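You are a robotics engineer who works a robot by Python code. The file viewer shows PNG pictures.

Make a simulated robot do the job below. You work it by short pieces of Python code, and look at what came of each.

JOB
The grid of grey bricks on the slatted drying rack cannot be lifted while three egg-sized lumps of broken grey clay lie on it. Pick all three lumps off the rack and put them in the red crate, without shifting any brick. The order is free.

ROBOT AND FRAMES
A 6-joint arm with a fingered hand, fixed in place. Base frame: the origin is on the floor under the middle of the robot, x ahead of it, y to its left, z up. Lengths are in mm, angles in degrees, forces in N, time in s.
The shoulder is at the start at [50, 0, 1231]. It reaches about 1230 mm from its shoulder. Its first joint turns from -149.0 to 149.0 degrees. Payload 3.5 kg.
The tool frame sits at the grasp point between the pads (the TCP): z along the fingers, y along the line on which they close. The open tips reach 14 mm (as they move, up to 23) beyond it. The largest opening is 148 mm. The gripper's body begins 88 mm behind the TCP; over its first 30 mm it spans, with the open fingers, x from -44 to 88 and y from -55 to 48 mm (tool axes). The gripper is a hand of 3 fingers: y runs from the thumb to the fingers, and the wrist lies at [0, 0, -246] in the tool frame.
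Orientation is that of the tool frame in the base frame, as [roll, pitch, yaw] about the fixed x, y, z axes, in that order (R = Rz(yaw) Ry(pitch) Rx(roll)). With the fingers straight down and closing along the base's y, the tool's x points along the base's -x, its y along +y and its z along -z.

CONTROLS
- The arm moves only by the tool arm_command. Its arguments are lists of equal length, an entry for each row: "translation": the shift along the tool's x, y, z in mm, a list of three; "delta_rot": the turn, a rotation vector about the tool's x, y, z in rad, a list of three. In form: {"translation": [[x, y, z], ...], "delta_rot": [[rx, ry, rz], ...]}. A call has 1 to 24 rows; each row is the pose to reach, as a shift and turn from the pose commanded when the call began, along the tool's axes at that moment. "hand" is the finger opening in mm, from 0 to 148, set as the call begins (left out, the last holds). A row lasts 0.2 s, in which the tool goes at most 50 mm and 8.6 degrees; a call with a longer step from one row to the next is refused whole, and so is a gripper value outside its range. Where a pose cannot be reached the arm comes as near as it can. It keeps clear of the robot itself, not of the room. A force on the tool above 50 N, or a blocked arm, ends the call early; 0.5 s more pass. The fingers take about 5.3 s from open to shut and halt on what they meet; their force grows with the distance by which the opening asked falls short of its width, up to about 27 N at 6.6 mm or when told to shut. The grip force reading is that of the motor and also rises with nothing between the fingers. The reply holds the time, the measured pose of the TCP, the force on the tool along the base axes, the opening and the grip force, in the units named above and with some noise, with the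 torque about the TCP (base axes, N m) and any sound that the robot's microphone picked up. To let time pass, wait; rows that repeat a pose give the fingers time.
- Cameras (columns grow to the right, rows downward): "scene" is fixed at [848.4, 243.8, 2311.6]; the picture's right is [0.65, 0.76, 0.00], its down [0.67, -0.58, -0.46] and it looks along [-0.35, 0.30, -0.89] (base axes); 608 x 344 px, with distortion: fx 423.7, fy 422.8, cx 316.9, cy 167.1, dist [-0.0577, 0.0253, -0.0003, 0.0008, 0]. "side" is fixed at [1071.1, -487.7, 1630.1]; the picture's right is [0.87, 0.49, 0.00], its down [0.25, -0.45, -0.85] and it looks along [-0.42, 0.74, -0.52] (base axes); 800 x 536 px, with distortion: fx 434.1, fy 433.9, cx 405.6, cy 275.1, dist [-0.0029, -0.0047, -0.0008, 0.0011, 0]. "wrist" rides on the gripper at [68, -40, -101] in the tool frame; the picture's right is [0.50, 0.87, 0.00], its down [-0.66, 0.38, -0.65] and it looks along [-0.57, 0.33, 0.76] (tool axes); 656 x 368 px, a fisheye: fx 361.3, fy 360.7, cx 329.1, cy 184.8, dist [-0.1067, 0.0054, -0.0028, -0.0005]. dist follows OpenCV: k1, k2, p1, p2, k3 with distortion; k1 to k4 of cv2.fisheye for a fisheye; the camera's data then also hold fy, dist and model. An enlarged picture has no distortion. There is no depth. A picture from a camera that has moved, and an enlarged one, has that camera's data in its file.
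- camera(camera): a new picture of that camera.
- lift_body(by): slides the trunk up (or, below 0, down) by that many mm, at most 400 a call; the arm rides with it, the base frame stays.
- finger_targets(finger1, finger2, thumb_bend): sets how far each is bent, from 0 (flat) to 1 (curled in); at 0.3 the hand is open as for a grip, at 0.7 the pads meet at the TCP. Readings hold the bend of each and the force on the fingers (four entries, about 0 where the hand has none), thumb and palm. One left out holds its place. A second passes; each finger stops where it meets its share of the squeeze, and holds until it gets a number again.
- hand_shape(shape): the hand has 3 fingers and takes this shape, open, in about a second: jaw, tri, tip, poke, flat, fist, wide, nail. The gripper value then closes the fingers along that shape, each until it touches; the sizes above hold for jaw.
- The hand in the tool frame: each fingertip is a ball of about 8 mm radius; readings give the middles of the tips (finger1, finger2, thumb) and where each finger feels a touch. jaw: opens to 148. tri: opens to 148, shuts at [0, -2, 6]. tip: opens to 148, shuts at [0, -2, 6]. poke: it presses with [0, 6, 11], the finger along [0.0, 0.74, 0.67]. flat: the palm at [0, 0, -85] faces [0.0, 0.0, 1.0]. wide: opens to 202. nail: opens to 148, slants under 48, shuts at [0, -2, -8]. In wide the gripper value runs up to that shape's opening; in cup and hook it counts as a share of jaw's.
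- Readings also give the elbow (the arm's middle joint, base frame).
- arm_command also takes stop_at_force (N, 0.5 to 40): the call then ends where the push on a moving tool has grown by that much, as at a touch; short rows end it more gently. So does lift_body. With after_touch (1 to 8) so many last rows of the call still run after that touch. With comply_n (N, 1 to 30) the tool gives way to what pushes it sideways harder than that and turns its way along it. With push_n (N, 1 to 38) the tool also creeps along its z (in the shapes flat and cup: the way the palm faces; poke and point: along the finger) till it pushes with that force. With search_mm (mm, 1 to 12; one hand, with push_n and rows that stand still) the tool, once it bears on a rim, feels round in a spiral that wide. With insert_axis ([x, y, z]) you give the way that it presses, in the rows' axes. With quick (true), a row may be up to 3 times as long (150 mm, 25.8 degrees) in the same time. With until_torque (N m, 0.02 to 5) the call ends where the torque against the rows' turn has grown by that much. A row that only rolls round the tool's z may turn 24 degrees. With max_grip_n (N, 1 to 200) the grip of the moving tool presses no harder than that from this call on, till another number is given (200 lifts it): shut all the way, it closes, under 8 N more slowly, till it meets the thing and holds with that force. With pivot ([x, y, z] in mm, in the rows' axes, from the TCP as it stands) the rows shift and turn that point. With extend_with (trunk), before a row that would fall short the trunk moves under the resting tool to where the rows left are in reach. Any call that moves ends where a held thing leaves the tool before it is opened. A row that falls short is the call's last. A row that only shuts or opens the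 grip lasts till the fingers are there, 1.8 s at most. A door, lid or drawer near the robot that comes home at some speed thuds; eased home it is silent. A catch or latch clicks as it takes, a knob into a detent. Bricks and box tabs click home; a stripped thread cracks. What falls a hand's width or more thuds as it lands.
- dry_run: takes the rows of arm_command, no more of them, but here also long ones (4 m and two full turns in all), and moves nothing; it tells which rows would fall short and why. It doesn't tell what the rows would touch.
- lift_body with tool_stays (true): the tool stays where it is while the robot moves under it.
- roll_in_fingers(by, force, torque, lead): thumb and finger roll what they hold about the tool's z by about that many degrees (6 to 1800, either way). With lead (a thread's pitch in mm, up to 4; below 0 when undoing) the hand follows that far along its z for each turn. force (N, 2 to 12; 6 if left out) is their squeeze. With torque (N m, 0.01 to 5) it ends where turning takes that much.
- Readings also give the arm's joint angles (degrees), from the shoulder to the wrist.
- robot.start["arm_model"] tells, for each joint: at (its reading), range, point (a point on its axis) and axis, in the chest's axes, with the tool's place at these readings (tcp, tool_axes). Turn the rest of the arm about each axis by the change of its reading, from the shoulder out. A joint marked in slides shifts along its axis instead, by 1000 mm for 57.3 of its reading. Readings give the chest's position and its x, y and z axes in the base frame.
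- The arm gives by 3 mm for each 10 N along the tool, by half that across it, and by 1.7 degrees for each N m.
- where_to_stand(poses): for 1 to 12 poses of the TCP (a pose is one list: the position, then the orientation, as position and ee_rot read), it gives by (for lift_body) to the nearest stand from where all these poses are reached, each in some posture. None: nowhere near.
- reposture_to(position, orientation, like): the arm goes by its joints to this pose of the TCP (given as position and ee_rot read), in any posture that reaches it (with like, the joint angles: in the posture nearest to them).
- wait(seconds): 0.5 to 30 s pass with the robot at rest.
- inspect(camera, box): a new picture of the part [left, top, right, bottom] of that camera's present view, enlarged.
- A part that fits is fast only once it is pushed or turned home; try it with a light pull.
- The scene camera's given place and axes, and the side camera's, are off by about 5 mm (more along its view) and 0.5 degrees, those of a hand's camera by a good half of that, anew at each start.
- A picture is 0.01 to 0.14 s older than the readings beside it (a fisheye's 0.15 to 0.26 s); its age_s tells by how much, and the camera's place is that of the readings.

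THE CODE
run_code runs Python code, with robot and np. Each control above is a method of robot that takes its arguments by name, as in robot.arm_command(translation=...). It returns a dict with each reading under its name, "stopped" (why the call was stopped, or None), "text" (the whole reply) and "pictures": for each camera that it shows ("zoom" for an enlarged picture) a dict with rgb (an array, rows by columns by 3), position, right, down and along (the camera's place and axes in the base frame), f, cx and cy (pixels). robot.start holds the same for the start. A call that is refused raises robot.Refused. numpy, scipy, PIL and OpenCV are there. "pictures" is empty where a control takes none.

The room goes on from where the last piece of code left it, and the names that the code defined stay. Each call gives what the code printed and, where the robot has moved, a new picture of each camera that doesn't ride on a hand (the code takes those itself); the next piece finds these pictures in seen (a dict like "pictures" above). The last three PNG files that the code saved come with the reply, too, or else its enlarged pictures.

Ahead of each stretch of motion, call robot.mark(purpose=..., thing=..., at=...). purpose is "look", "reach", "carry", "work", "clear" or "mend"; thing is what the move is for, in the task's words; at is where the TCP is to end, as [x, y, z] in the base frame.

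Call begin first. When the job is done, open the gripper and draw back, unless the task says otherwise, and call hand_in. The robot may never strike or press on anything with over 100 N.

Request:
begin()

```text
The code runs in /workdir/runs/start0.
time: 0.0
position: [873.1, -136.7, 984.8]
ee_rot: [180.0, -0.1, 179.9]
wrist_force: [-0.3, 0.8, -0.3]
moment: [-0.01, 0.03, 0.01]
opening: 148.0
finger_force: 0.0
shape: jaw
bend: [0.3, 0.3, 0.3]
finger forces: [0.1, 0.1, 0.1, 0.0, 0.0, 0.0]
fingertips: [[70.8, 40.8, 6.1], [-71.2, 40.0, 5.8], [0.1, -82.3, 6.4]]
joint angles: [9.4, 0.0, 10.5, 12.0, 0.0, -90.0, -99.4]
elbow: [771.6, -120.4, 1230.7]
trunk travel left (down, up): [-746.0, 224.0]
chest position: [0.2, 0.1, 1231.2]
chest axes: [[1.0, 0.0, 0.0], [0.0, 1.0, 0.0], [0.0, 0.0, 1.0]]
at 0 s; pictures: scene, side
```

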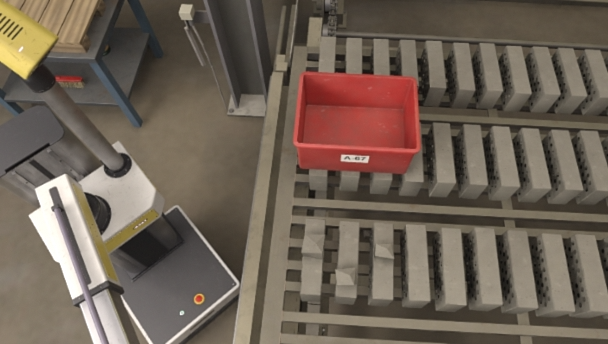

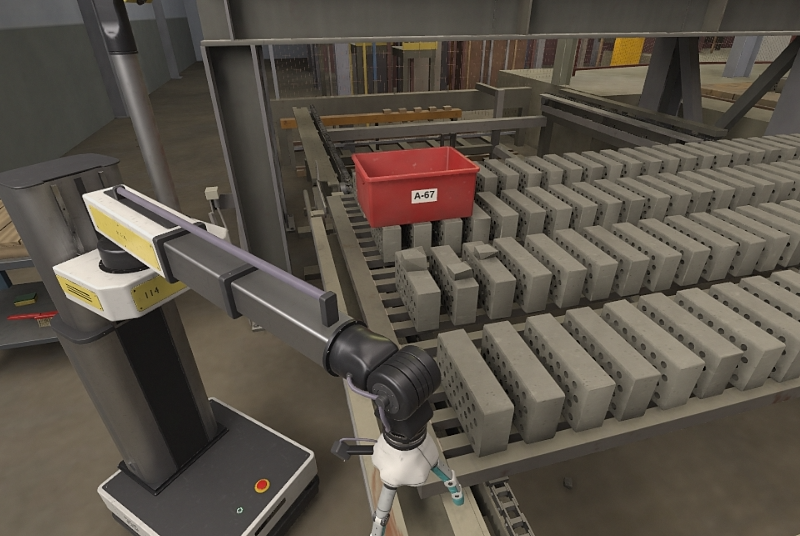

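```python
import json
print(robot.start.keys())
print(robot.start['arm_model'])
for k,v in robot.start['pictures'].items():
    print(k,{a:b for a,b in v.items() if a!='rgb'})
r1=robot.inspect(camera='scene',box=[285,205,415,315])
r2=robot.inspect(camera='side',box=[380,225,520,335])
for r in (r1,r2):
    for k,v in r['pictures'].items():
        print(k,v['rgb'].shape,{a:b for a,b in v.items() if a!='rgb'})
```

```text
dict_keys(['stopped', 'text', 'time', 'position', 'ee_rot', 'wrist_force', 'moment', 'opening', 'finger_force', 'shape', 'bend', 'finger forces', 'fingertips', 'joint angles', 'elbow', 'trunk travel left (down, up)', 'chest position', 'chest axes', 'pictures', 'arm_model'])
{'at': [9.43, 0.0, 10.51, 12.04, 0.0, -90.0, -99.43], 'range': [[-147.0, 147.0], [0.0, 0.0], [0.0, 16.0], [0.0, 16.0], [-164.0, 164.0], [-115.0, 115.0], [-172.0, 172.0]], 'point': [[50.0, 0.0, -109.9], [50.0, 0.0, 0.1], [546.7, -82.5, 0.1], [773.7, -120.2, 0.1], [773.7, -120.2, 0.1], [872.4, -136.6, 0.1], [872.4, -136.6, -64.9]], 'axis': [[0.0, 0.0, -1.0], [0.0, 0.0, 0.0], [0.9865, -0.1638, 0.0], [0.9865, -0.1638, 0.0], [0.9865, -0.1638, 0.0], [-0.1638, -0.9865, 0.0], [0.0, 0.0, -1.0]], 'slides': [False, False, True, True, False, False, False], 'tcp': [872.4, -136.6, -245.6], 'tool_axes': [[-1.0, 0.0, 0.0], [0.0, 1.0, 0.0], [0.0, 0.0, -1.0]]}
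scene {'position': array([ 848.4,  243.8, 2311.6]), 'right': array([0.6548, 0.7558, 0.    ]), 'down': array([ 0.6724, -0.5825, -0.4567]), 'along': array([-0.3452,  0.299 , -0.8896]), 'f': 423.7, 'cx': 316.9, 'cy': 167.1, 'fy': 422.8, 'dist': array([-0.0577,  0.0253, -0.0003,  0.0008,  0.    ]), 'model': 'radial', 'age_s': 0.042}
wrist {'position': array([ 803.6, -175.1, 1086. ]), 'right': array([-4.997e-01,  8.662e-01, -4.000e-04]), 'down': array([0.6545, 0.3779, 0.6549]), 'along': array([ 0.5674,  0.327 , -0.7558]), 'f': 361.3, 'cx': 329.1, 'cy': 184.8, 'fy': 360.7, 'dist': array([-0.1067,  0.0054, -0.0028, -0.0005]), 'model': 'fisheye', 'age_s': 0.236}
side {'position': array([1071.1, -487.7, 1630.1]), 'right': array([0.8709, 0.4914, 0.    ]), 'down': array([ 0.2548, -0.4517, -0.855 ]), 'along': array([-0.4202,  0.7447, -0.5186]), 'f': 434.1, 'cx': 405.6, 'cy': 275.1, 'fy': 433.9, 'dist': array([-0.0029, -0.0047, -0.0008,  0.0011,  0.    ]), 'model': 'radial', 'age_s': 0.034}
zoom (346, 608, 3) {'position': array([ 848.4,  243.8, 2311.6]), 'right': array([0.6548, 0.7558, 0.    ]), 'down': array([ 0.6724, -0.5825, -0.4567]), 'along': array([-0.3452,  0.299 , -0.8896]), 'f': 1311.1, 'cx': 200.5, 'cy': -117.7, 'age_s': 0.042}
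zoom (538, 800, 3) {'position': array([1071.1, -487.7, 1630.1]), 'right': array([0.8709, 0.4914, 0.    ]), 'down': array([ 0.2548, -0.4517, -0.855 ]), 'along': array([-0.4202,  0.7447, -0.5186]), 'f': 2120.2, 'cx': 183.3, 'cy': 244.7, 'age_s': 0.034}
at 0 s; pictures: 002_zoom.png, 003_zoom.png
```

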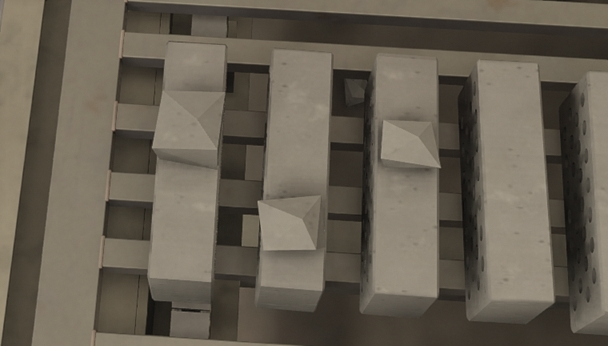

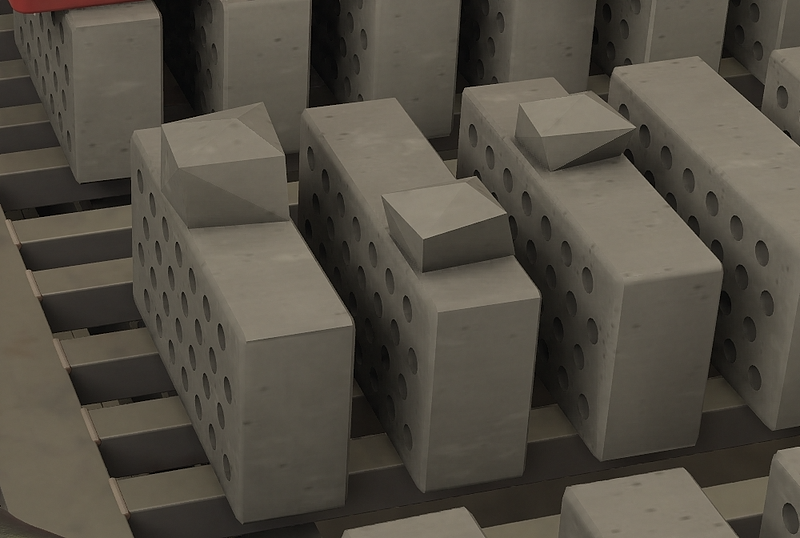

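```python
from PIL import Image, ImageDraw
import cv2
Z={}
def zoom(name,cam,box,up=1,gain=1.0):
    r=robot.inspect(camera=cam,box=box)
    v=r['pictures']['zoom']; Z[name]=v
    print(name,v['rgb'].shape,v['f'],v['cx'],v['cy'])
    return v
Z['s0']=r1['pictures']['zoom']; Z['d0']=r2['pictures']['zoom']
v=zoom('s1','scene',[298,228,400,286])
def enh(v,name,up=2):
    a=v['rgb'].astype(float)
    lo,hi=np.percentile(a,1),np.percentile(a,99.8)
    a=np.clip((a-lo)/(hi-lo),0,1)*255
    im=Image.fromarray(a.astype(np.uint8)).resize((a.shape[1]*up,a.shape[0]*up),Image.BICUBIC)
    im.save(name+'.png')
enh(v,'s1')
v=zoom('d1','side',[385,222,510,305])
enh(v,'d1')
Image.fromarray(robot.start['pictures']['wrist']['rgb']).save('w0.png')
```

```text
s1 (346, 608, 3) 2488.9 114.3 -359.0
d1 (538, 800, 3) 2780.1 131.8 342.9
at 0 s; pictures: s1.png, d1.png, w0.png
```

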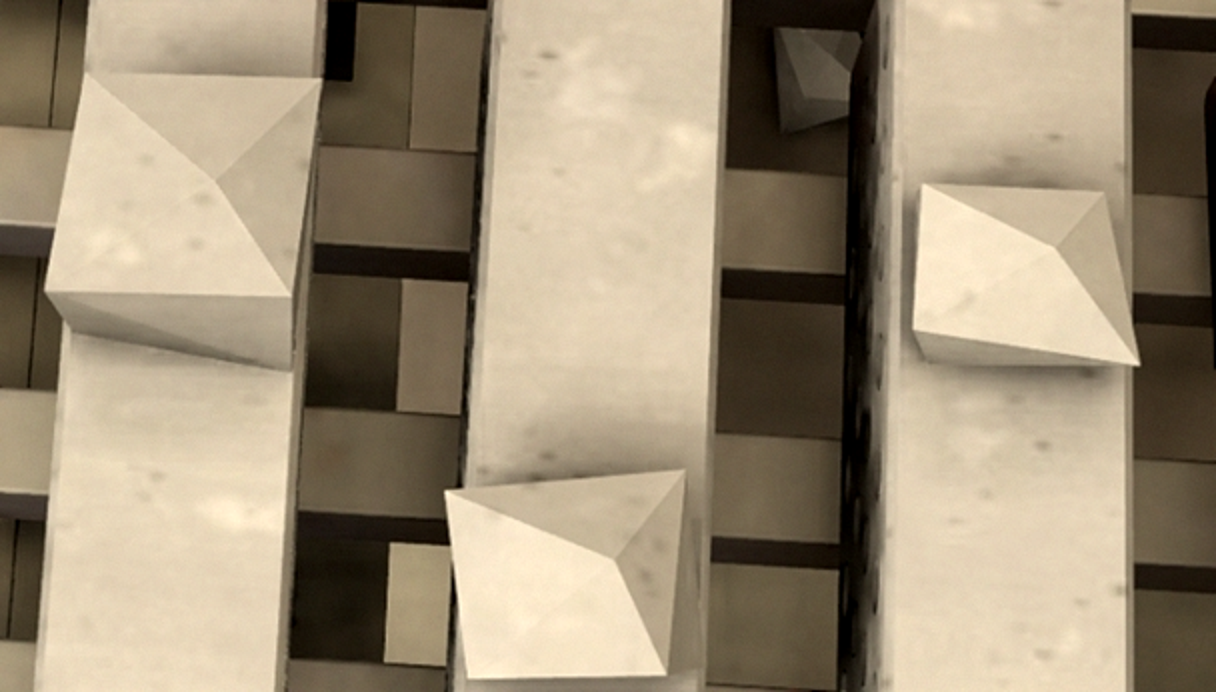

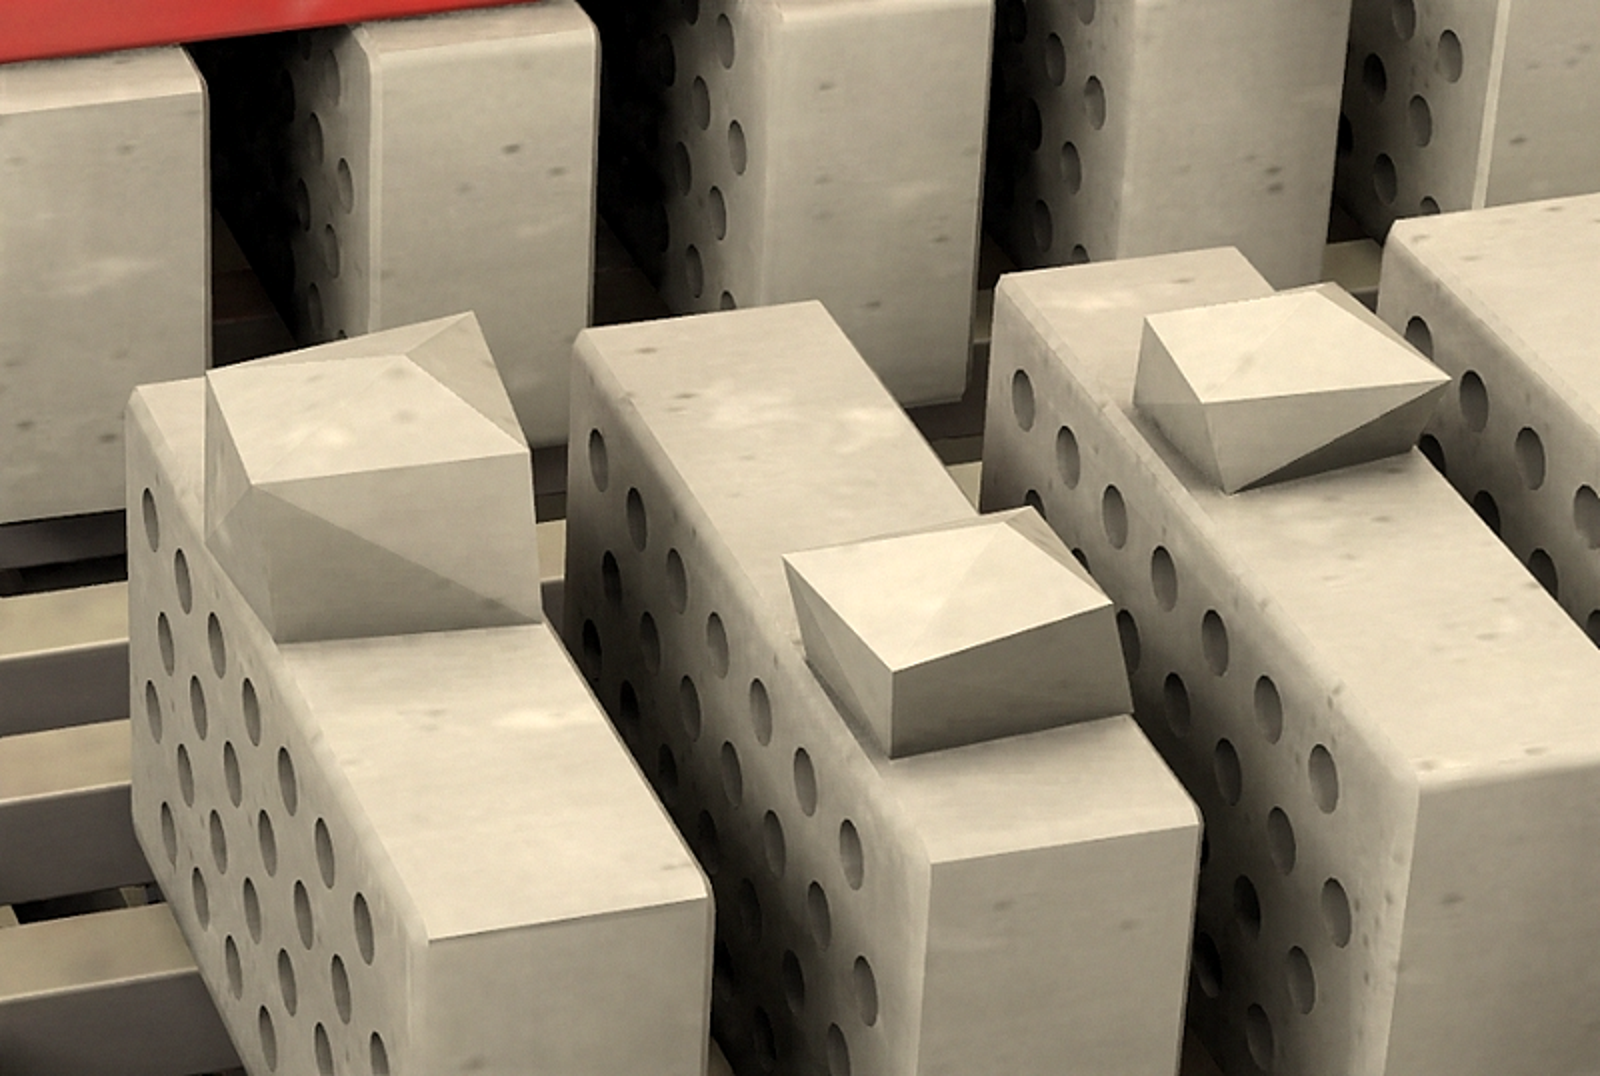

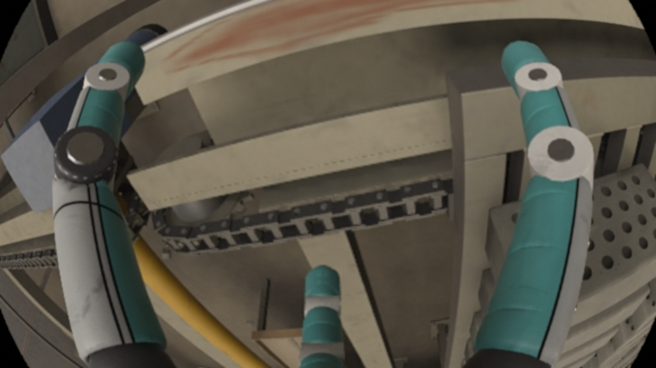

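```python
np.set_printoptions(precision=1,suppress=True)
def ray(v,u,w):
    if 'dist' in v and v.get('model')=='radial':
        K=np.array([[v['f'],0,v['cx']],[0,v['fy'],v['cy']],[0,0,1]])
        p=cv2.undistortPoints(np.array([[[u,w]]],float),K,np.array(v['dist']))[0,0]
    elif 'dist' in v and v.get('model')=='fisheye':
        K=np.array([[v['f'],0,v['cx']],[0,v['fy'],v['cy']],[0,0,1]])
        p=cv2.fisheye.undistortPoints(np.array([[[u,w]]],float),K,np.array(v['dist']))[0,0]
    else:
        p=((u-v['cx'])/v['f'],(w-v['cy'])/v['f'])
    d=np.array(v['right'])*p[0]+np.array(v['down'])*p[1]+np.array(v['along'])
    return np.array(v['position'],float),d/np.linalg.norm(d)
def tri(*rs):
    A=np.zeros((3,3));b=np.zeros(3)
    for o,d in rs:
        M=np.eye(3)-np.outer(d,d);A+=M;b+=M@o
    p=np.linalg.solve(A,b)
    e=[np.linalg.norm(np.cross(p-o,d)) for o,d in rs]
    return p,max(e)
def onz(r,z):
    o,d=r; return o+d*(z-o[2])/d[2]
def proj(v,P):
    P=np.atleast_2d(P).astype(float)-np.array(v['position'])
    c=np.stack([P@v['right'],P@v['down'],P@v['along']],1)
    if v.get('model')=='fisheye':
        K=np.array([[v['f'],0,v['cx']],[0,v['fy'],v['cy']],[0,0,1]])
        return cv2.fisheye.projectPoints(c[None],np.zeros(3),np.zeros(3),K,np.array(v['dist']))[0].reshape(-1,2)
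    if v.get('model')=='radial':
        K=np.array([[v['f'],0,v['cx']],[0,v['fy'],v['cy']],[0,0,1]])
        return cv2.projectPoints(c,np.zeros(3),np.zeros(3),K,np.array(v['dist']))[0].reshape(-1,2)
    return np.stack([c[:,0]/c[:,2]*v['f']+v['cx'],c[:,1]/c[:,2]*v['f']+v['cy']],1)
h=lambda p:((p[0]+.5)/2-.5,(p[1]+.5)/2-.5)
pairs={
'A_tl':((87,73),(207,373)),'A_tr':((321,79),(472,312)),'A_br':((290,295),(528,450)),'A_bl':((47,291),(253,485)),'A_ap':((217,181),(404,356)),'A_Bbl':((72,332),(275,643)),'A_Bbr':((292,371),(541,622)),
'B_tl':((445,491),(783,556)),'B_tr':((685,469),(1031,507)),'B_br':((666,675),(1112,603)),'B_bl':((467,679),(892,671)),'B_ap':((615,559),(1003,522)),
'C_tl':((923,184),(1145,317)),'C_tr':((1103,192),(1332,283)),'C_br':((1139,365),(1450,379)),'C_bl':((914,329),(1203,403)),'C_ap':((1056,247),(1316,291)),'C_Bbl':((927,362),(1229,494)),
}
P={}
for k,(a,b) in pairs.items():
    P[k],e=tri(ray(Z['s1'],*h(a)),ray(Z['d1'],*h(b))); print(k,P[k],round(e,1))
bp={'b1_bl':((149,277),(430,940)),'b1_br':((212,281),(706,896)),'b2_bl':((258,286),(932,863)),'b2_br':((322,290),(1198,824)),'b2_tl':((274,50),(585,330)),'b2_tr':((331,54),(820,301)),'b3_tl':((378,55),(1002,275)),'b3_tr':((436,59),(1235,247))}
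for k,(a,b) in bp.items():
    P[k],e=tri(ray(Z['s0'],*a),ray(Z['d1'],*h(b))); print(k,P[k],round(e,1))
v=zoom('sc','scene',[280,60,440,185]);enh(v,'sc')
v=zoom('dc','side',[340,135,495,240]);enh(v,'dc')
```

```text
A_tl [ 505.   490.1 1029. ] 0.6
A_tr [ 549.5  535.  1035.9] 0.1
A_br [ 586.8  491.2 1030.5] 0.3
A_bl [ 544.3  443.  1033.1] 1.0
A_ap [ 554.   493.9 1044.3] 0.5
A_Bbl [547.4 447.4 991.2] 1.0
A_Bbr [594.4 485.4 990.9] 0.5
B_tl [ 650.5  489.2 1022.2] 0.0
B_tr [ 687.2  540.8 1019.4] 0.5
B_br [ 722.8  499.7 1025.7] 0.3
B_bl [ 689.1  461.9 1018.4] 0.2
B_ap [ 693.6  508.2 1033.3] 0.1
C_tl [ 673.7  641.7 1018.2] 1.1
C_tr [ 707.3  675.8 1020.6] 1.5
C_br [ 746.   650.9 1016.1] 1.5
C_bl [ 699.8  613.1 1015.3] 1.0
C_ap [ 710.8  652.8 1029.6] 1.6
C_Bbl [706.4 616.4 991.3] 1.8
b1_bl [630.4 364.7 986.8] 0.7
b1_br [673.2 409.  986.1] 1.3
b2_bl [708.7 440.3 988.3] 0.9
b2_br [751.8 485.2 986.5] 0.3
b2_tl [539.2 615.4 992.1] 0.5
b2_tr [582.7 658.3 992. ] 1.1
b3_tl [616.  695.5 991.1] 1.2
b3_tr [660.4 739.1 991. ] 2.3
sc (346, 608, 3) 1160.6 184.8 296.1
dc (538, 800, 3) 2221.0 339.5 717.1
at 0 s; pictures: sc.png, dc.png
```

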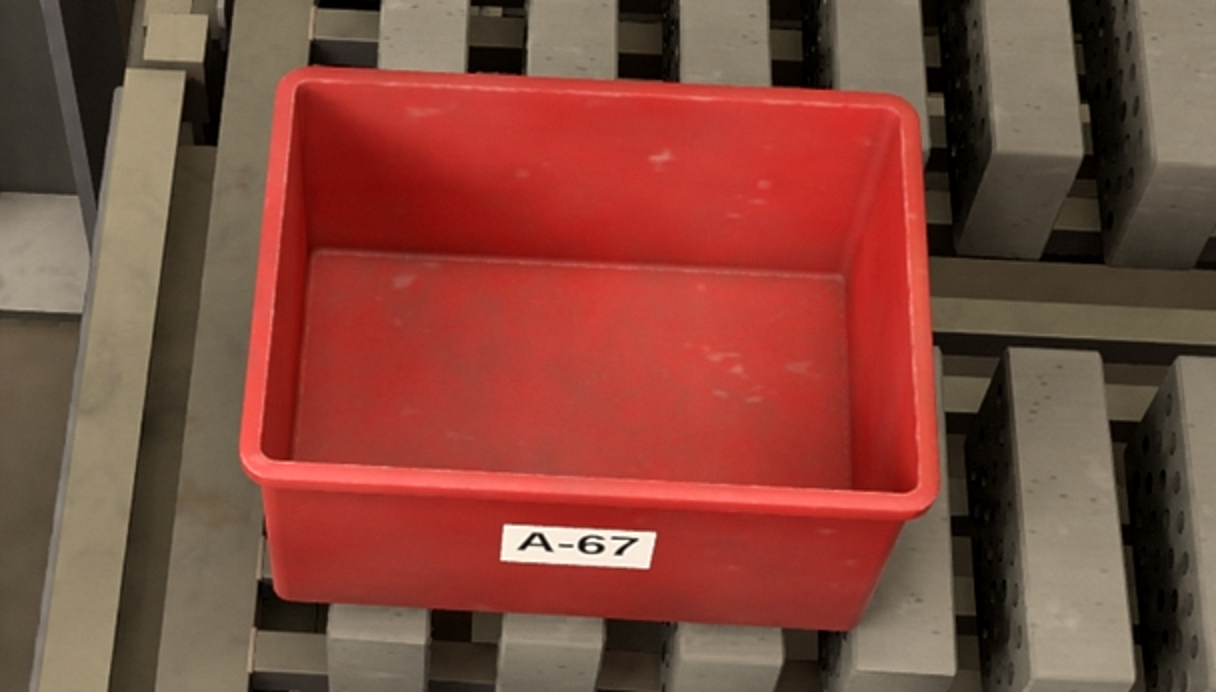

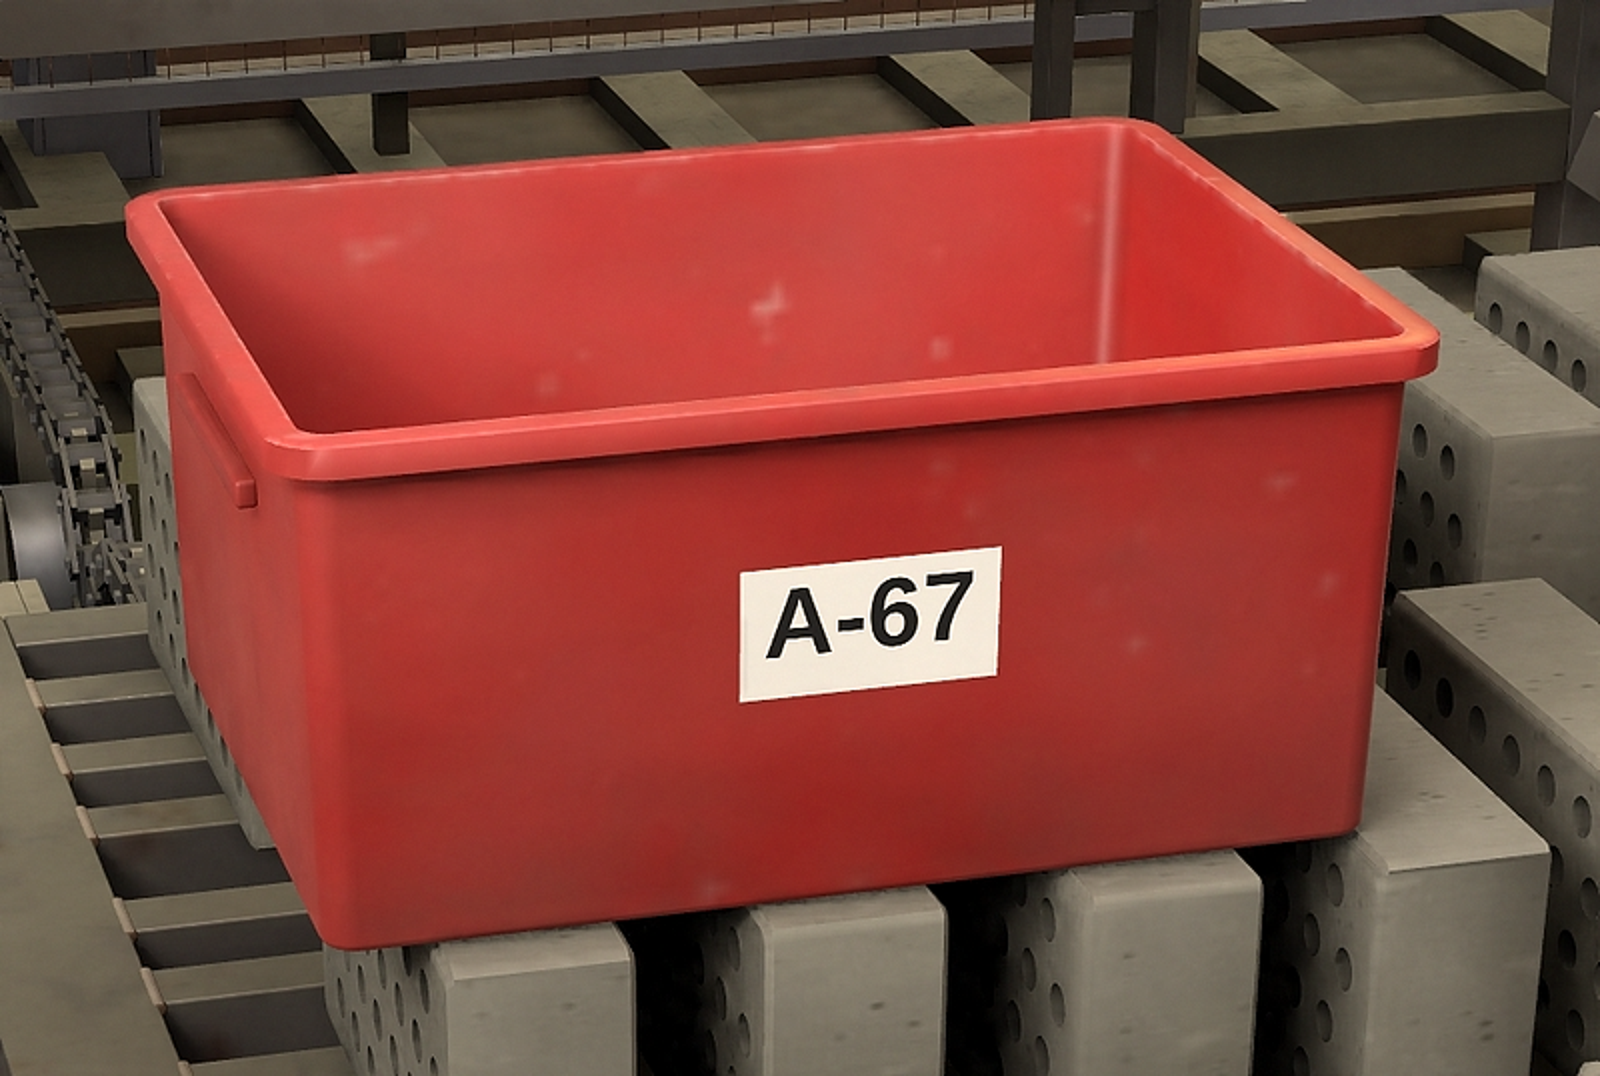

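```python
cp={'c_tl':((297,83),(160,201)),'c_tr':((898,110),(1125,128)),'c_br':((916,491),(1404,333)),'c_bl':((262,458),(298,432)),'lab_tl':((503,524),(741,573)),'lab_br':((651,569),(997,675))}
for k,(a,b) in cp.items():
    P[k],e=tri(ray(Z['sc'],*h(a)),ray(Z['dc'],*h(b))); print(k,P[k],round(e,1))
for a in [(315,251),(843,274)]:
    print('floor',onz(ray(Z['sc'],*h(a)),995))
for a in [(335,948),(1355,833)]:
    print('foot',onz(ray(Z['dc'],*h(a)),990))
print('centre',np.mean([P[k] for k in ['c_tl','c_tr','c_br','c_bl']],0))
print('floor thing',onz(ray(Z['s1'],*h((815,75))),20), onz(ray(robot.start['pictures']['side'],568,482),20))
v=zoom('dh','side',[300,300,520,536]);enh(v,'dh')
v=zoom('db','side',[150,0,650,335]);enh(v,'db')
enh(robot.start['pictures']['scene'],'sfull')
```

```text
c_tl [ 111.9  824.2 1176.5] 1.9
c_tr [ 371.6 1091.8 1175. ] 4.1
c_br [ 562.6  900.6 1175.7] 2.5
c_bl [ 301.4  635.  1175.6] 1.2
lab_tl [ 402.8  734.9 1116.1] 1.5
lab_br [ 466.7  800.1 1070.6] 1.0
floor [112.4 831.1 995. ]
floor [ 364.2 1092.4  995. ]
foot [294.3 651.3 990. ]
foot [558.9 911.8 990. ]
centre [ 336.9  862.9 1175.7]
floor thing [464.8 946.8  20. ] [1119.  750.   20.]
dh (538, 800, 3) 984.0 390.5 -56.6
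db (538, 800, 3) 691.8 410.0 440.9
at 0 s; pictures: dh.png, db.png, sfull.png
```

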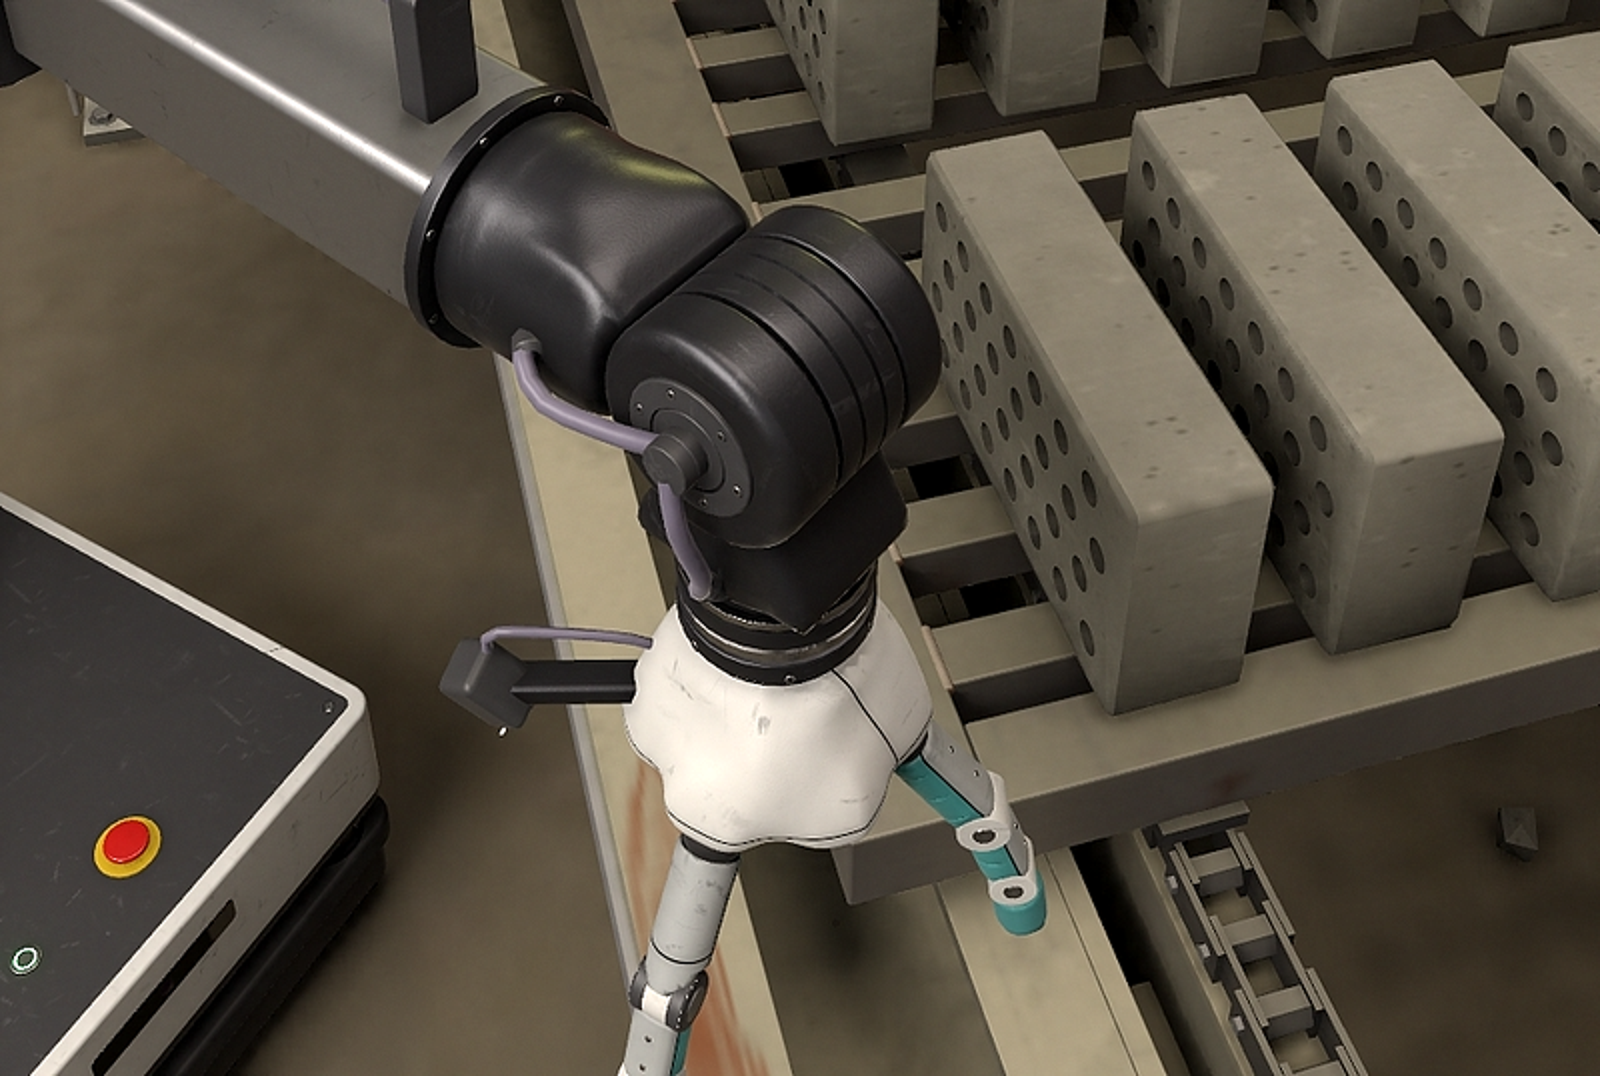

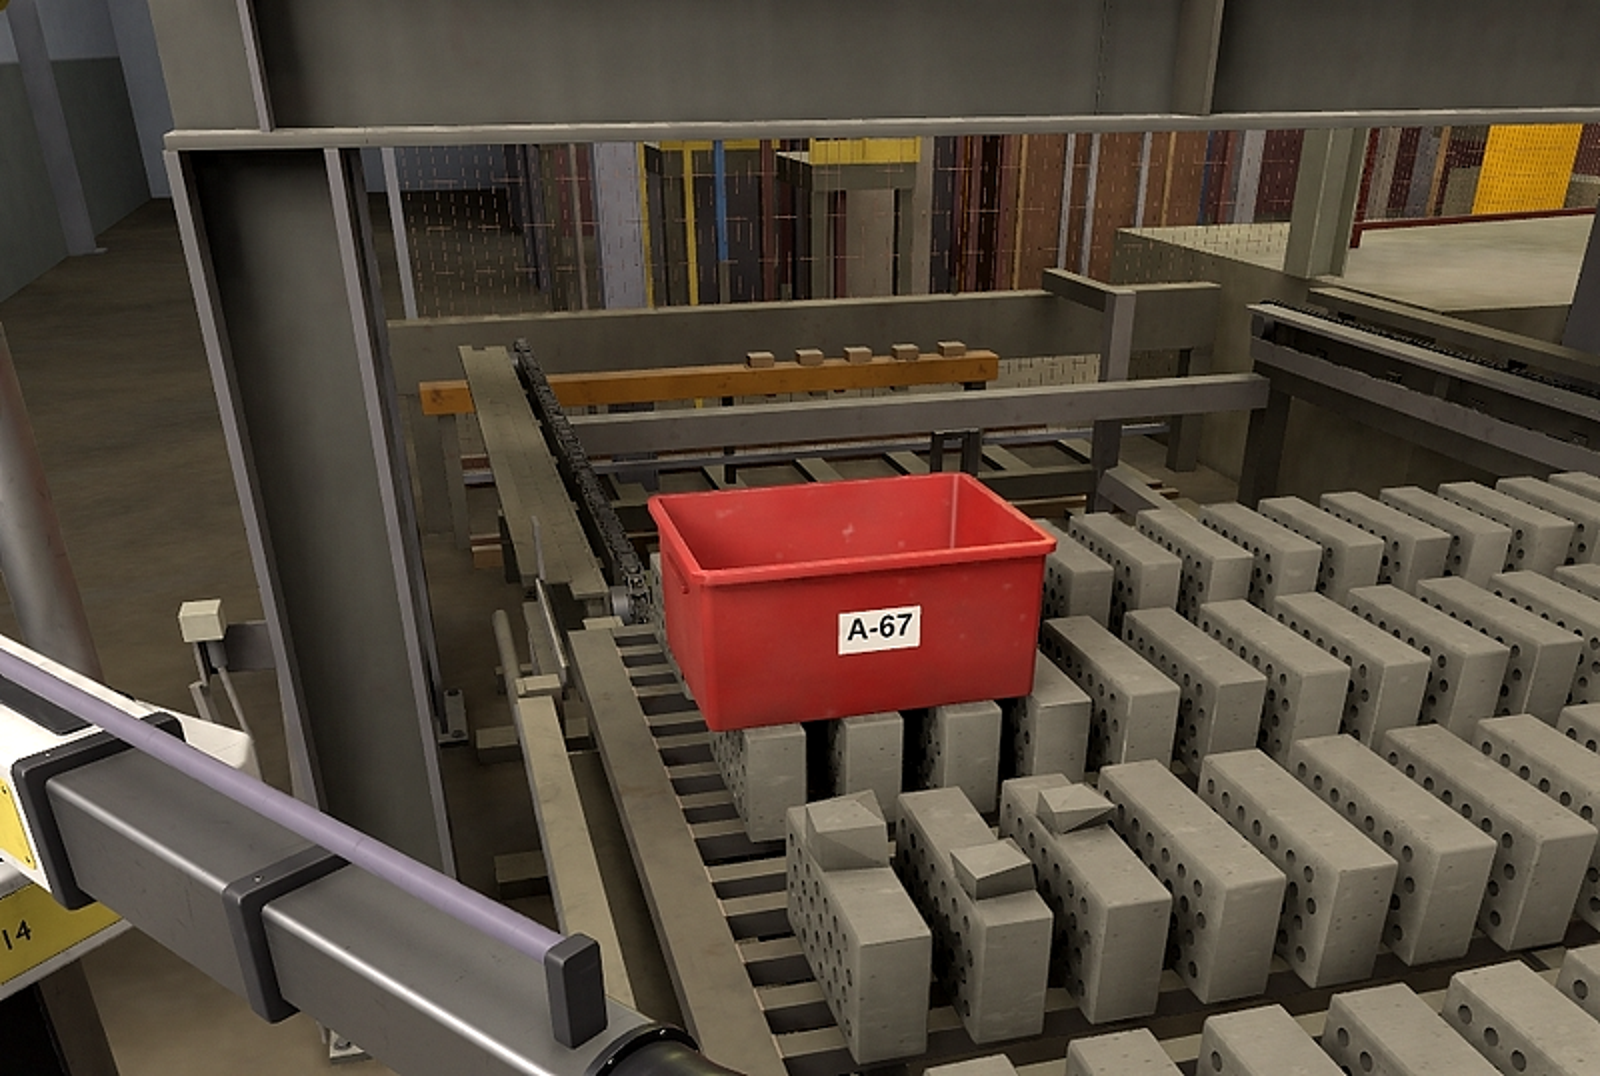

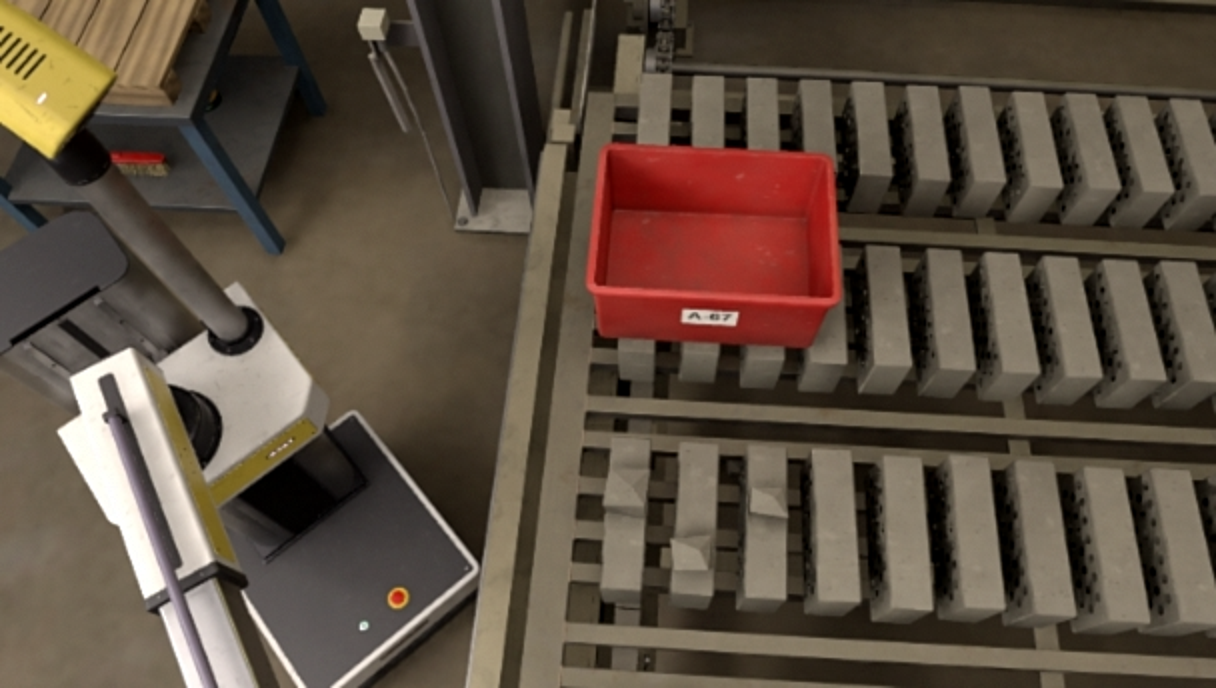

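```python
from scipy.spatial.transform import Rotation as Rot, Slerp
def Rof(e): return Rot.from_euler('xyz',e,degrees=True)
def Rdown(yaw): return Rot.from_euler('xyz',[180,0,yaw],degrees=True)
cur={'p':np.array(robot.start['position'],float),'R':Rof(robot.start['ee_rot'])}
def rows(poses,base=None):
    b=base or cur
    T=[b['R'].inv().apply(np.array(p)-b['p']).tolist() for p,R in poses]
    D=[(b['R'].inv()*R).as_rotvec().tolist() for p,R in poses]
    return dict(translation=T,delta_rot=D)
def tilt(p,yaw,t):
    a=np.arctan2(p[1],p[0]-50)
    ax=np.array([np.sin(a),-np.cos(a),0])
    return Rot.from_rotvec(ax*np.radians(t))*Rdown(yaw)
print(tilt([500,500,0],225,30).apply([0,0,1]))
for poses in ([([873,-137,1085],Rdown(180)),([688,498,1100],Rdown(225)),([688,498,1017],Rdown(225))],
              [([688,498,1200],Rdown(225)),([450,750,1270],tilt([450,750],235,45)),([337,863,1200],Rdown(225)),([337,863,1025],Rdown(225))]):
    print(robot.dry_run(**rows(poses))['text'])
sc=robot.start['pictures']['scene'];sd=robot.start['pictures']['side']
print('col base',onz(ray(sc,232,112),10),onz(ray(sc,264,114),10),onz(ray(sc,241,95),10))
print('box',tri(ray(sc,186,10),ray(sd,212,191)))
```

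```text
[ 0.3  0.4 -0.9]
would fall short: row 1, 2, 3 (row 1: the arm can't take that pose from this posture; short by 101.0 mm and 0.0 degrees; no clear posture reaches the last pose from here; it does with the tool turned by [-21.0, -21.0, 0.0] degrees about the base axes; with extend_with the robot looks for a place from which the rows are in reach)
fingertips at the last pose, as now bent (base frame): [[607.0, 476.0, 1011.0], [707.0, 577.0, 1011.0], [744.0, 440.0, 1011.0]]
would fall short: row 1, 2, 3, 4 (row 1: the arm can't take that pose from this posture; short by 691.0 mm and 45.0 degrees; no clear posture reaches the last pose from here; with extend_with the robot looks for a place from which the rows are in reach)
fingertips at the last pose, as now bent (base frame): [[255.0, 841.0, 1018.0], [356.0, 941.0, 1019.0], [393.0, 804.0, 1019.0]]
col base [-718.1  862.7   10. ] [-567. 1012.   10.] [-791.1  989.1   10. ]
box (array([-743.2,  803.8,  886.7]), np.float64(2.521158930748498))
at 0 s; pictures: scene, side
```

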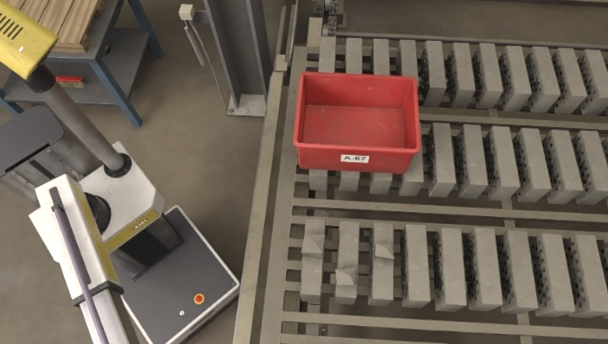

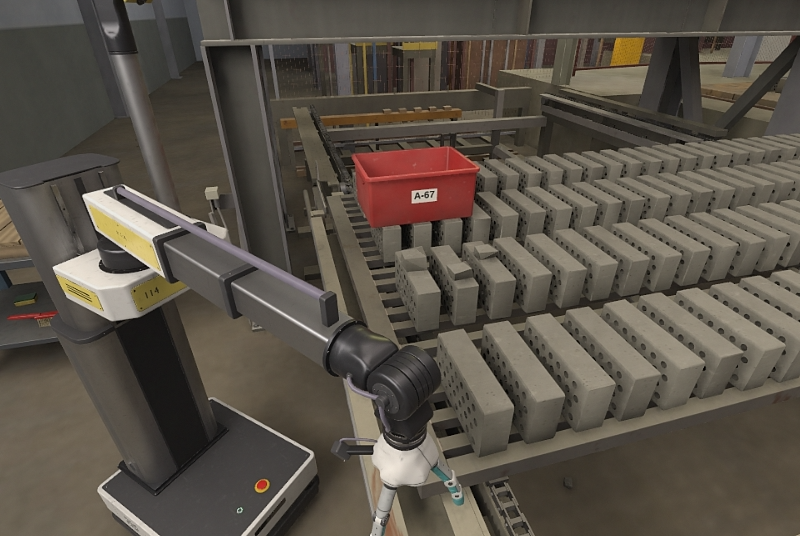

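```python
for dz in (3,10,20,40,-10,-30):
    r=robot.dry_run(**rows([(cur['p']+[0,0,dz],cur['R'])]));print(dz,r['text'])
print(r.keys())
for yaw in (135,225,315,45):
    print(yaw,robot.dry_run(**rows([([780,180,984.8],Rdown((180+yaw)/2)),([688,498,984.8],Rdown(yaw))]))['text'])
for p in ([688,498,1017,180,0,225],[337,863,1200,180,0,225],[337,863,1208,180,0,225],[547,490,1020,180,0,225]):
    print(robot.where_to_stand(poses=[p])['text'])
```

```text
3 would fall short: row 1 (row 1: the arm can't take that pose from this posture; short by 3.0 mm and 0.0 degrees; no clear posture reaches the last pose from here; with extend_with the robot looks for a place from which the rows are in reach)
fingertips at the last pose, as now bent (base frame): [[801.0, -96.0, 982.0], [943.0, -96.0, 982.0], [872.0, -219.0, 982.0]]
10 would fall short: row 1 (row 1: the arm can't take that pose from this posture; short by 10.0 mm and 0.0 degrees; no clear posture reaches the last pose from here; with extend_with the robot looks for a place from which the rows are in reach)
fingertips at the last pose, as now bent (base frame): [[801.0, -96.0, 989.0], [943.0, -96.0, 989.0], [872.0, -219.0, 989.0]]
20 would fall short: row 1 (row 1: the arm can't take that pose from this posture; short by 20.0 mm and 0.0 degrees; no clear posture reaches the last pose from here; with extend_with the robot looks for a place from which the rows are in reach)
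fingertips at the last pose, as now bent (base frame): [[801.0, -96.0, 999.0], [943.0, -96.0, 999.0], [872.0, -219.0, 999.0]]
40 would fall short: row 1 (row 1: the arm can't take that pose from this posture; short by 41.0 mm and 0.0 degrees; no clear posture reaches the last pose from here; with extend_with the robot looks for a place from which the rows are in reach)
fingertips at the last pose, as now bent (base frame): [[801.0, -96.0, 1019.0], [943.0, -96.0, 1019.0], [872.0, -219.0, 1019.0]]
-10 would fall short: row 1 (row 1: the arm can't take that pose from this posture; short by 10.0 mm and 0.0 degrees; no clear posture reaches the last pose from here; with extend_with the robot looks for a place from which the rows are in reach)
fingertips at the last pose, as now bent (base frame): [[801.0, -96.0, 969.0], [943.0, -96.0, 969.0], [872.0, -219.0, 969.0]]
-30 would fall short: row 1 (row 1: the arm can't take that pose from this posture; short by 30.0 mm and 0.0 degrees; no clear posture reaches the last pose from here; with extend_with the robot looks for a place from which the rows are in reach)
fingertips at the last pose, as now bent (base frame): [[801.0, -96.0, 949.0], [943.0, -96.0, 949.0], [873.0, -219.0, 949.0]]
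dict_keys(['stopped', 'text', 'would fall short', 'fingertips at the last pose, as now bent (base frame)', 'pictures'])
135 every row is in reach
fingertips at the last pose, as now bent (base frame): [[665.0, 577.0, 979.0], [765.0, 477.0, 979.0], [628.0, 440.0, 979.0]]
225 every row is in reach
fingertips at the last pose, as now bent (base frame): [[607.0, 476.0, 979.0], [707.0, 577.0, 979.0], [744.0, 440.0, 979.0]]
315 would fall short: row 2 (row 2: joint 6 at its end (1 is at the shoulder); short by 102.0 mm and 22.0 degrees; another posture of the arm reaches the last pose; with extend_with the robot looks for a place from which the rows are in reach)
fingertips at the last pose, as now bent (base frame): [[708.0, 419.0, 979.0], [607.0, 519.0, 979.0], [744.0, 556.0, 979.0]]
45 every row is in reach
fingertips at the last pose, as now bent (base frame): [[765.0, 519.0, 979.0], [665.0, 419.0, 979.0], [628.0, 556.0, 979.0]]
by: None
by: None
by: None
by: None
at 0 s; pictures: scene, side
```

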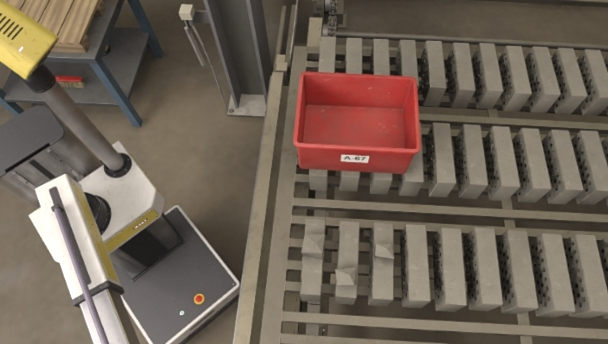

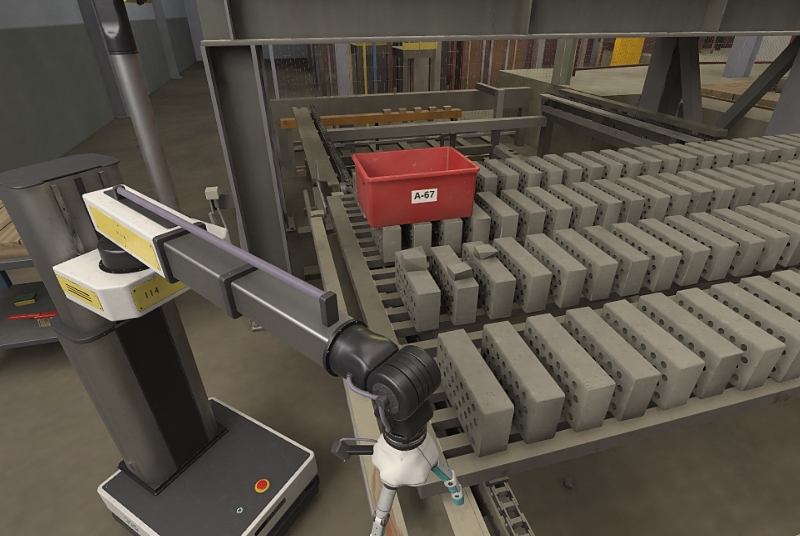

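```python
L=245.6
cur={'p':np.array([872.4,-136.6,985.3]),'R':Rdown(180),'yaw':180.}
U=np.array([1,1,0])/2**.5; W=np.array([-1,1,0])/2**.5
uw=lambda p:np.array([p@U,p@W,p[2]])
xy=lambda u,w:(U*u+W*w)[:2]
last=None
def show(r):
    global last; last=r
    print({k:r.get(k) for k in ('stopped','time','position','ee_rot','wrist_force','opening','finger_force','finger forces','fingertips','trunk travel left (down, up)')})
def lift(by,**k):
    r=robot.lift_body(by=float(by),**k); show(r)
    cur['p']=cur['p']+[0,0,by] if not r['stopped'] else np.array([*cur['p'][:2],r['position'][2]])
    return r
def path(to,yaw,n,tf=None):
    ps=[]
    for i in range(1,n+1):
        x=i/n; s=(1-np.cos(np.pi*x))/2
        q=cur['p'][:2]*(1-s)+np.array(to)*s
        t=tf(x,s) if tf else 0
        ps.append((np.array([*q,cur['p'][2]+L*(1-np.cos(np.radians(t)))]),tilt(q,cur['yaw']*(1-s)+yaw*s,t)))
    return ps
def steps(ps):
    a=[(cur['p'],cur['R'])]+ps
    return max(np.linalg.norm(a[i+1][0]-a[i][0]) for i in range(len(ps))),max(np.degrees((a[i][1].inv()*a[i+1][1]).magnitude()) for i in range(len(ps)))
def go(ps,yaw,**k):
    r=robot.arm_command(**rows(ps),**k); show(r)
    if r['stopped']: print(r['text']); raise RuntimeError('stopped')
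    cur.update(p=ps[-1][0],R=ps[-1][1],yaw=yaw); return r
for k,b in {'A_Btl':(205,540),'B_Btl':(806,659),'B_Bbl':(891,759),'B_Bbr':(1131,712),'C_Btl':(1134,402),'C_Bbr':(1412,452)}.items():
    P[k]=onz(ray(Z['d1'],*h(b)),989 if k[0]=='B' else 991)
for k in sorted(P): print(k,uw(P[k]))
tB=xy(835,-134.5)
ps=path(tB,137,22); print(tB,steps(ps)); d=robot.dry_run(**rows(ps)); print(d['text'])
assert 'every row' in d['text']
robot.mark(purpose='reach',thing='first lump of clay',at=[*tB.tolist(),1016])
lift(105)
go(path(tB,137,22),137,hand=110)
wv=robot.camera(camera='wrist')['pictures']['wrist']; enh(wv,'w1')
```

```text
A_Bbl [703.4 -70.7 991.2]
A_Bbr [763.6 -77.1 990.9]
A_Btl [699.6 -20.5 991. ]
A_ap [ 741.   -42.5 1044.3]
A_bl [ 698.1  -71.6 1033.1]
A_br [ 762.2  -67.6 1030.5]
A_tl [ 703.7  -10.6 1029. ]
A_tr [ 766.8  -10.3 1035.9]
B_Bbl [ 819.4 -150.   989. ]
B_Bbr [ 877.5 -145.8  989. ]
B_Btl [ 816.4 -105.2  989. ]
B_ap [ 849.8 -131.1 1033.3]
B_bl [ 813.9 -160.6 1018.4]
B_br [ 864.4 -157.7 1025.7]
B_tl [ 805.9 -114.1 1022.2]
B_tr [ 868.3 -103.5 1019.4]
C_Bbl [935.4 -63.6 991.3]
C_Bbr [987.6 -56.8 991. ]
C_Btl [933.7 -15.8 991. ]
C_ap [ 964.2  -41.  1029.6]
C_bl [ 928.3  -61.3 1015.3]
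C_br [ 987.8  -67.2 1016.1]
C_tl [ 930.1  -22.6 1018.2]
C_tr [ 978.   -22.3 1020.6]
b1_bl [ 703.7 -187.9  986.8]
b1_br [ 765.2 -186.9  986.1]
b2_bl [ 812.5 -189.7  988.3]
b2_br [ 874.7 -188.5  986.5]
b2_tl [816.5  53.9 992.1]
b2_tr [877.5  53.5 992. ]
b3_tl [927.3  56.2 991.1]
b3_tr [989.6  55.7 991. ]
c_bl [ 662.2  235.9 1175.6]
c_br [1034.7  239.1 1175.7]
c_tl [ 661.9  503.7 1176.5]
c_tr [1034.8  509.3 1175. ]
lab_br [ 895.7  235.7 1070.6]
lab_tl [ 804.4  234.8 1116.1]
[685.5 495.3] (np.float64(46.891066988169825), np.float64(3.059769022875633))
would fall short: row 16 (row 16: the arm can't take that pose from this posture; short by 10.0 mm and 1.0 degrees; another posture of the arm reaches the last pose; with extend_with the robot looks for a place from which the rows are in reach)
fingertips at the last pose, as now bent (base frame): [[662.0, 574.0, 979.0], [765.0, 477.0, 979.0], [630.0, 435.0, 979.0]]
Traceback (most recent call last):
  File "code7", line 35, in <module>
    assert 'every row' in d['text']
           ^^^^^^^^^^^^^^^^^^^^^^^^
AssertionError
at 0 s; pictures: scene, side
```

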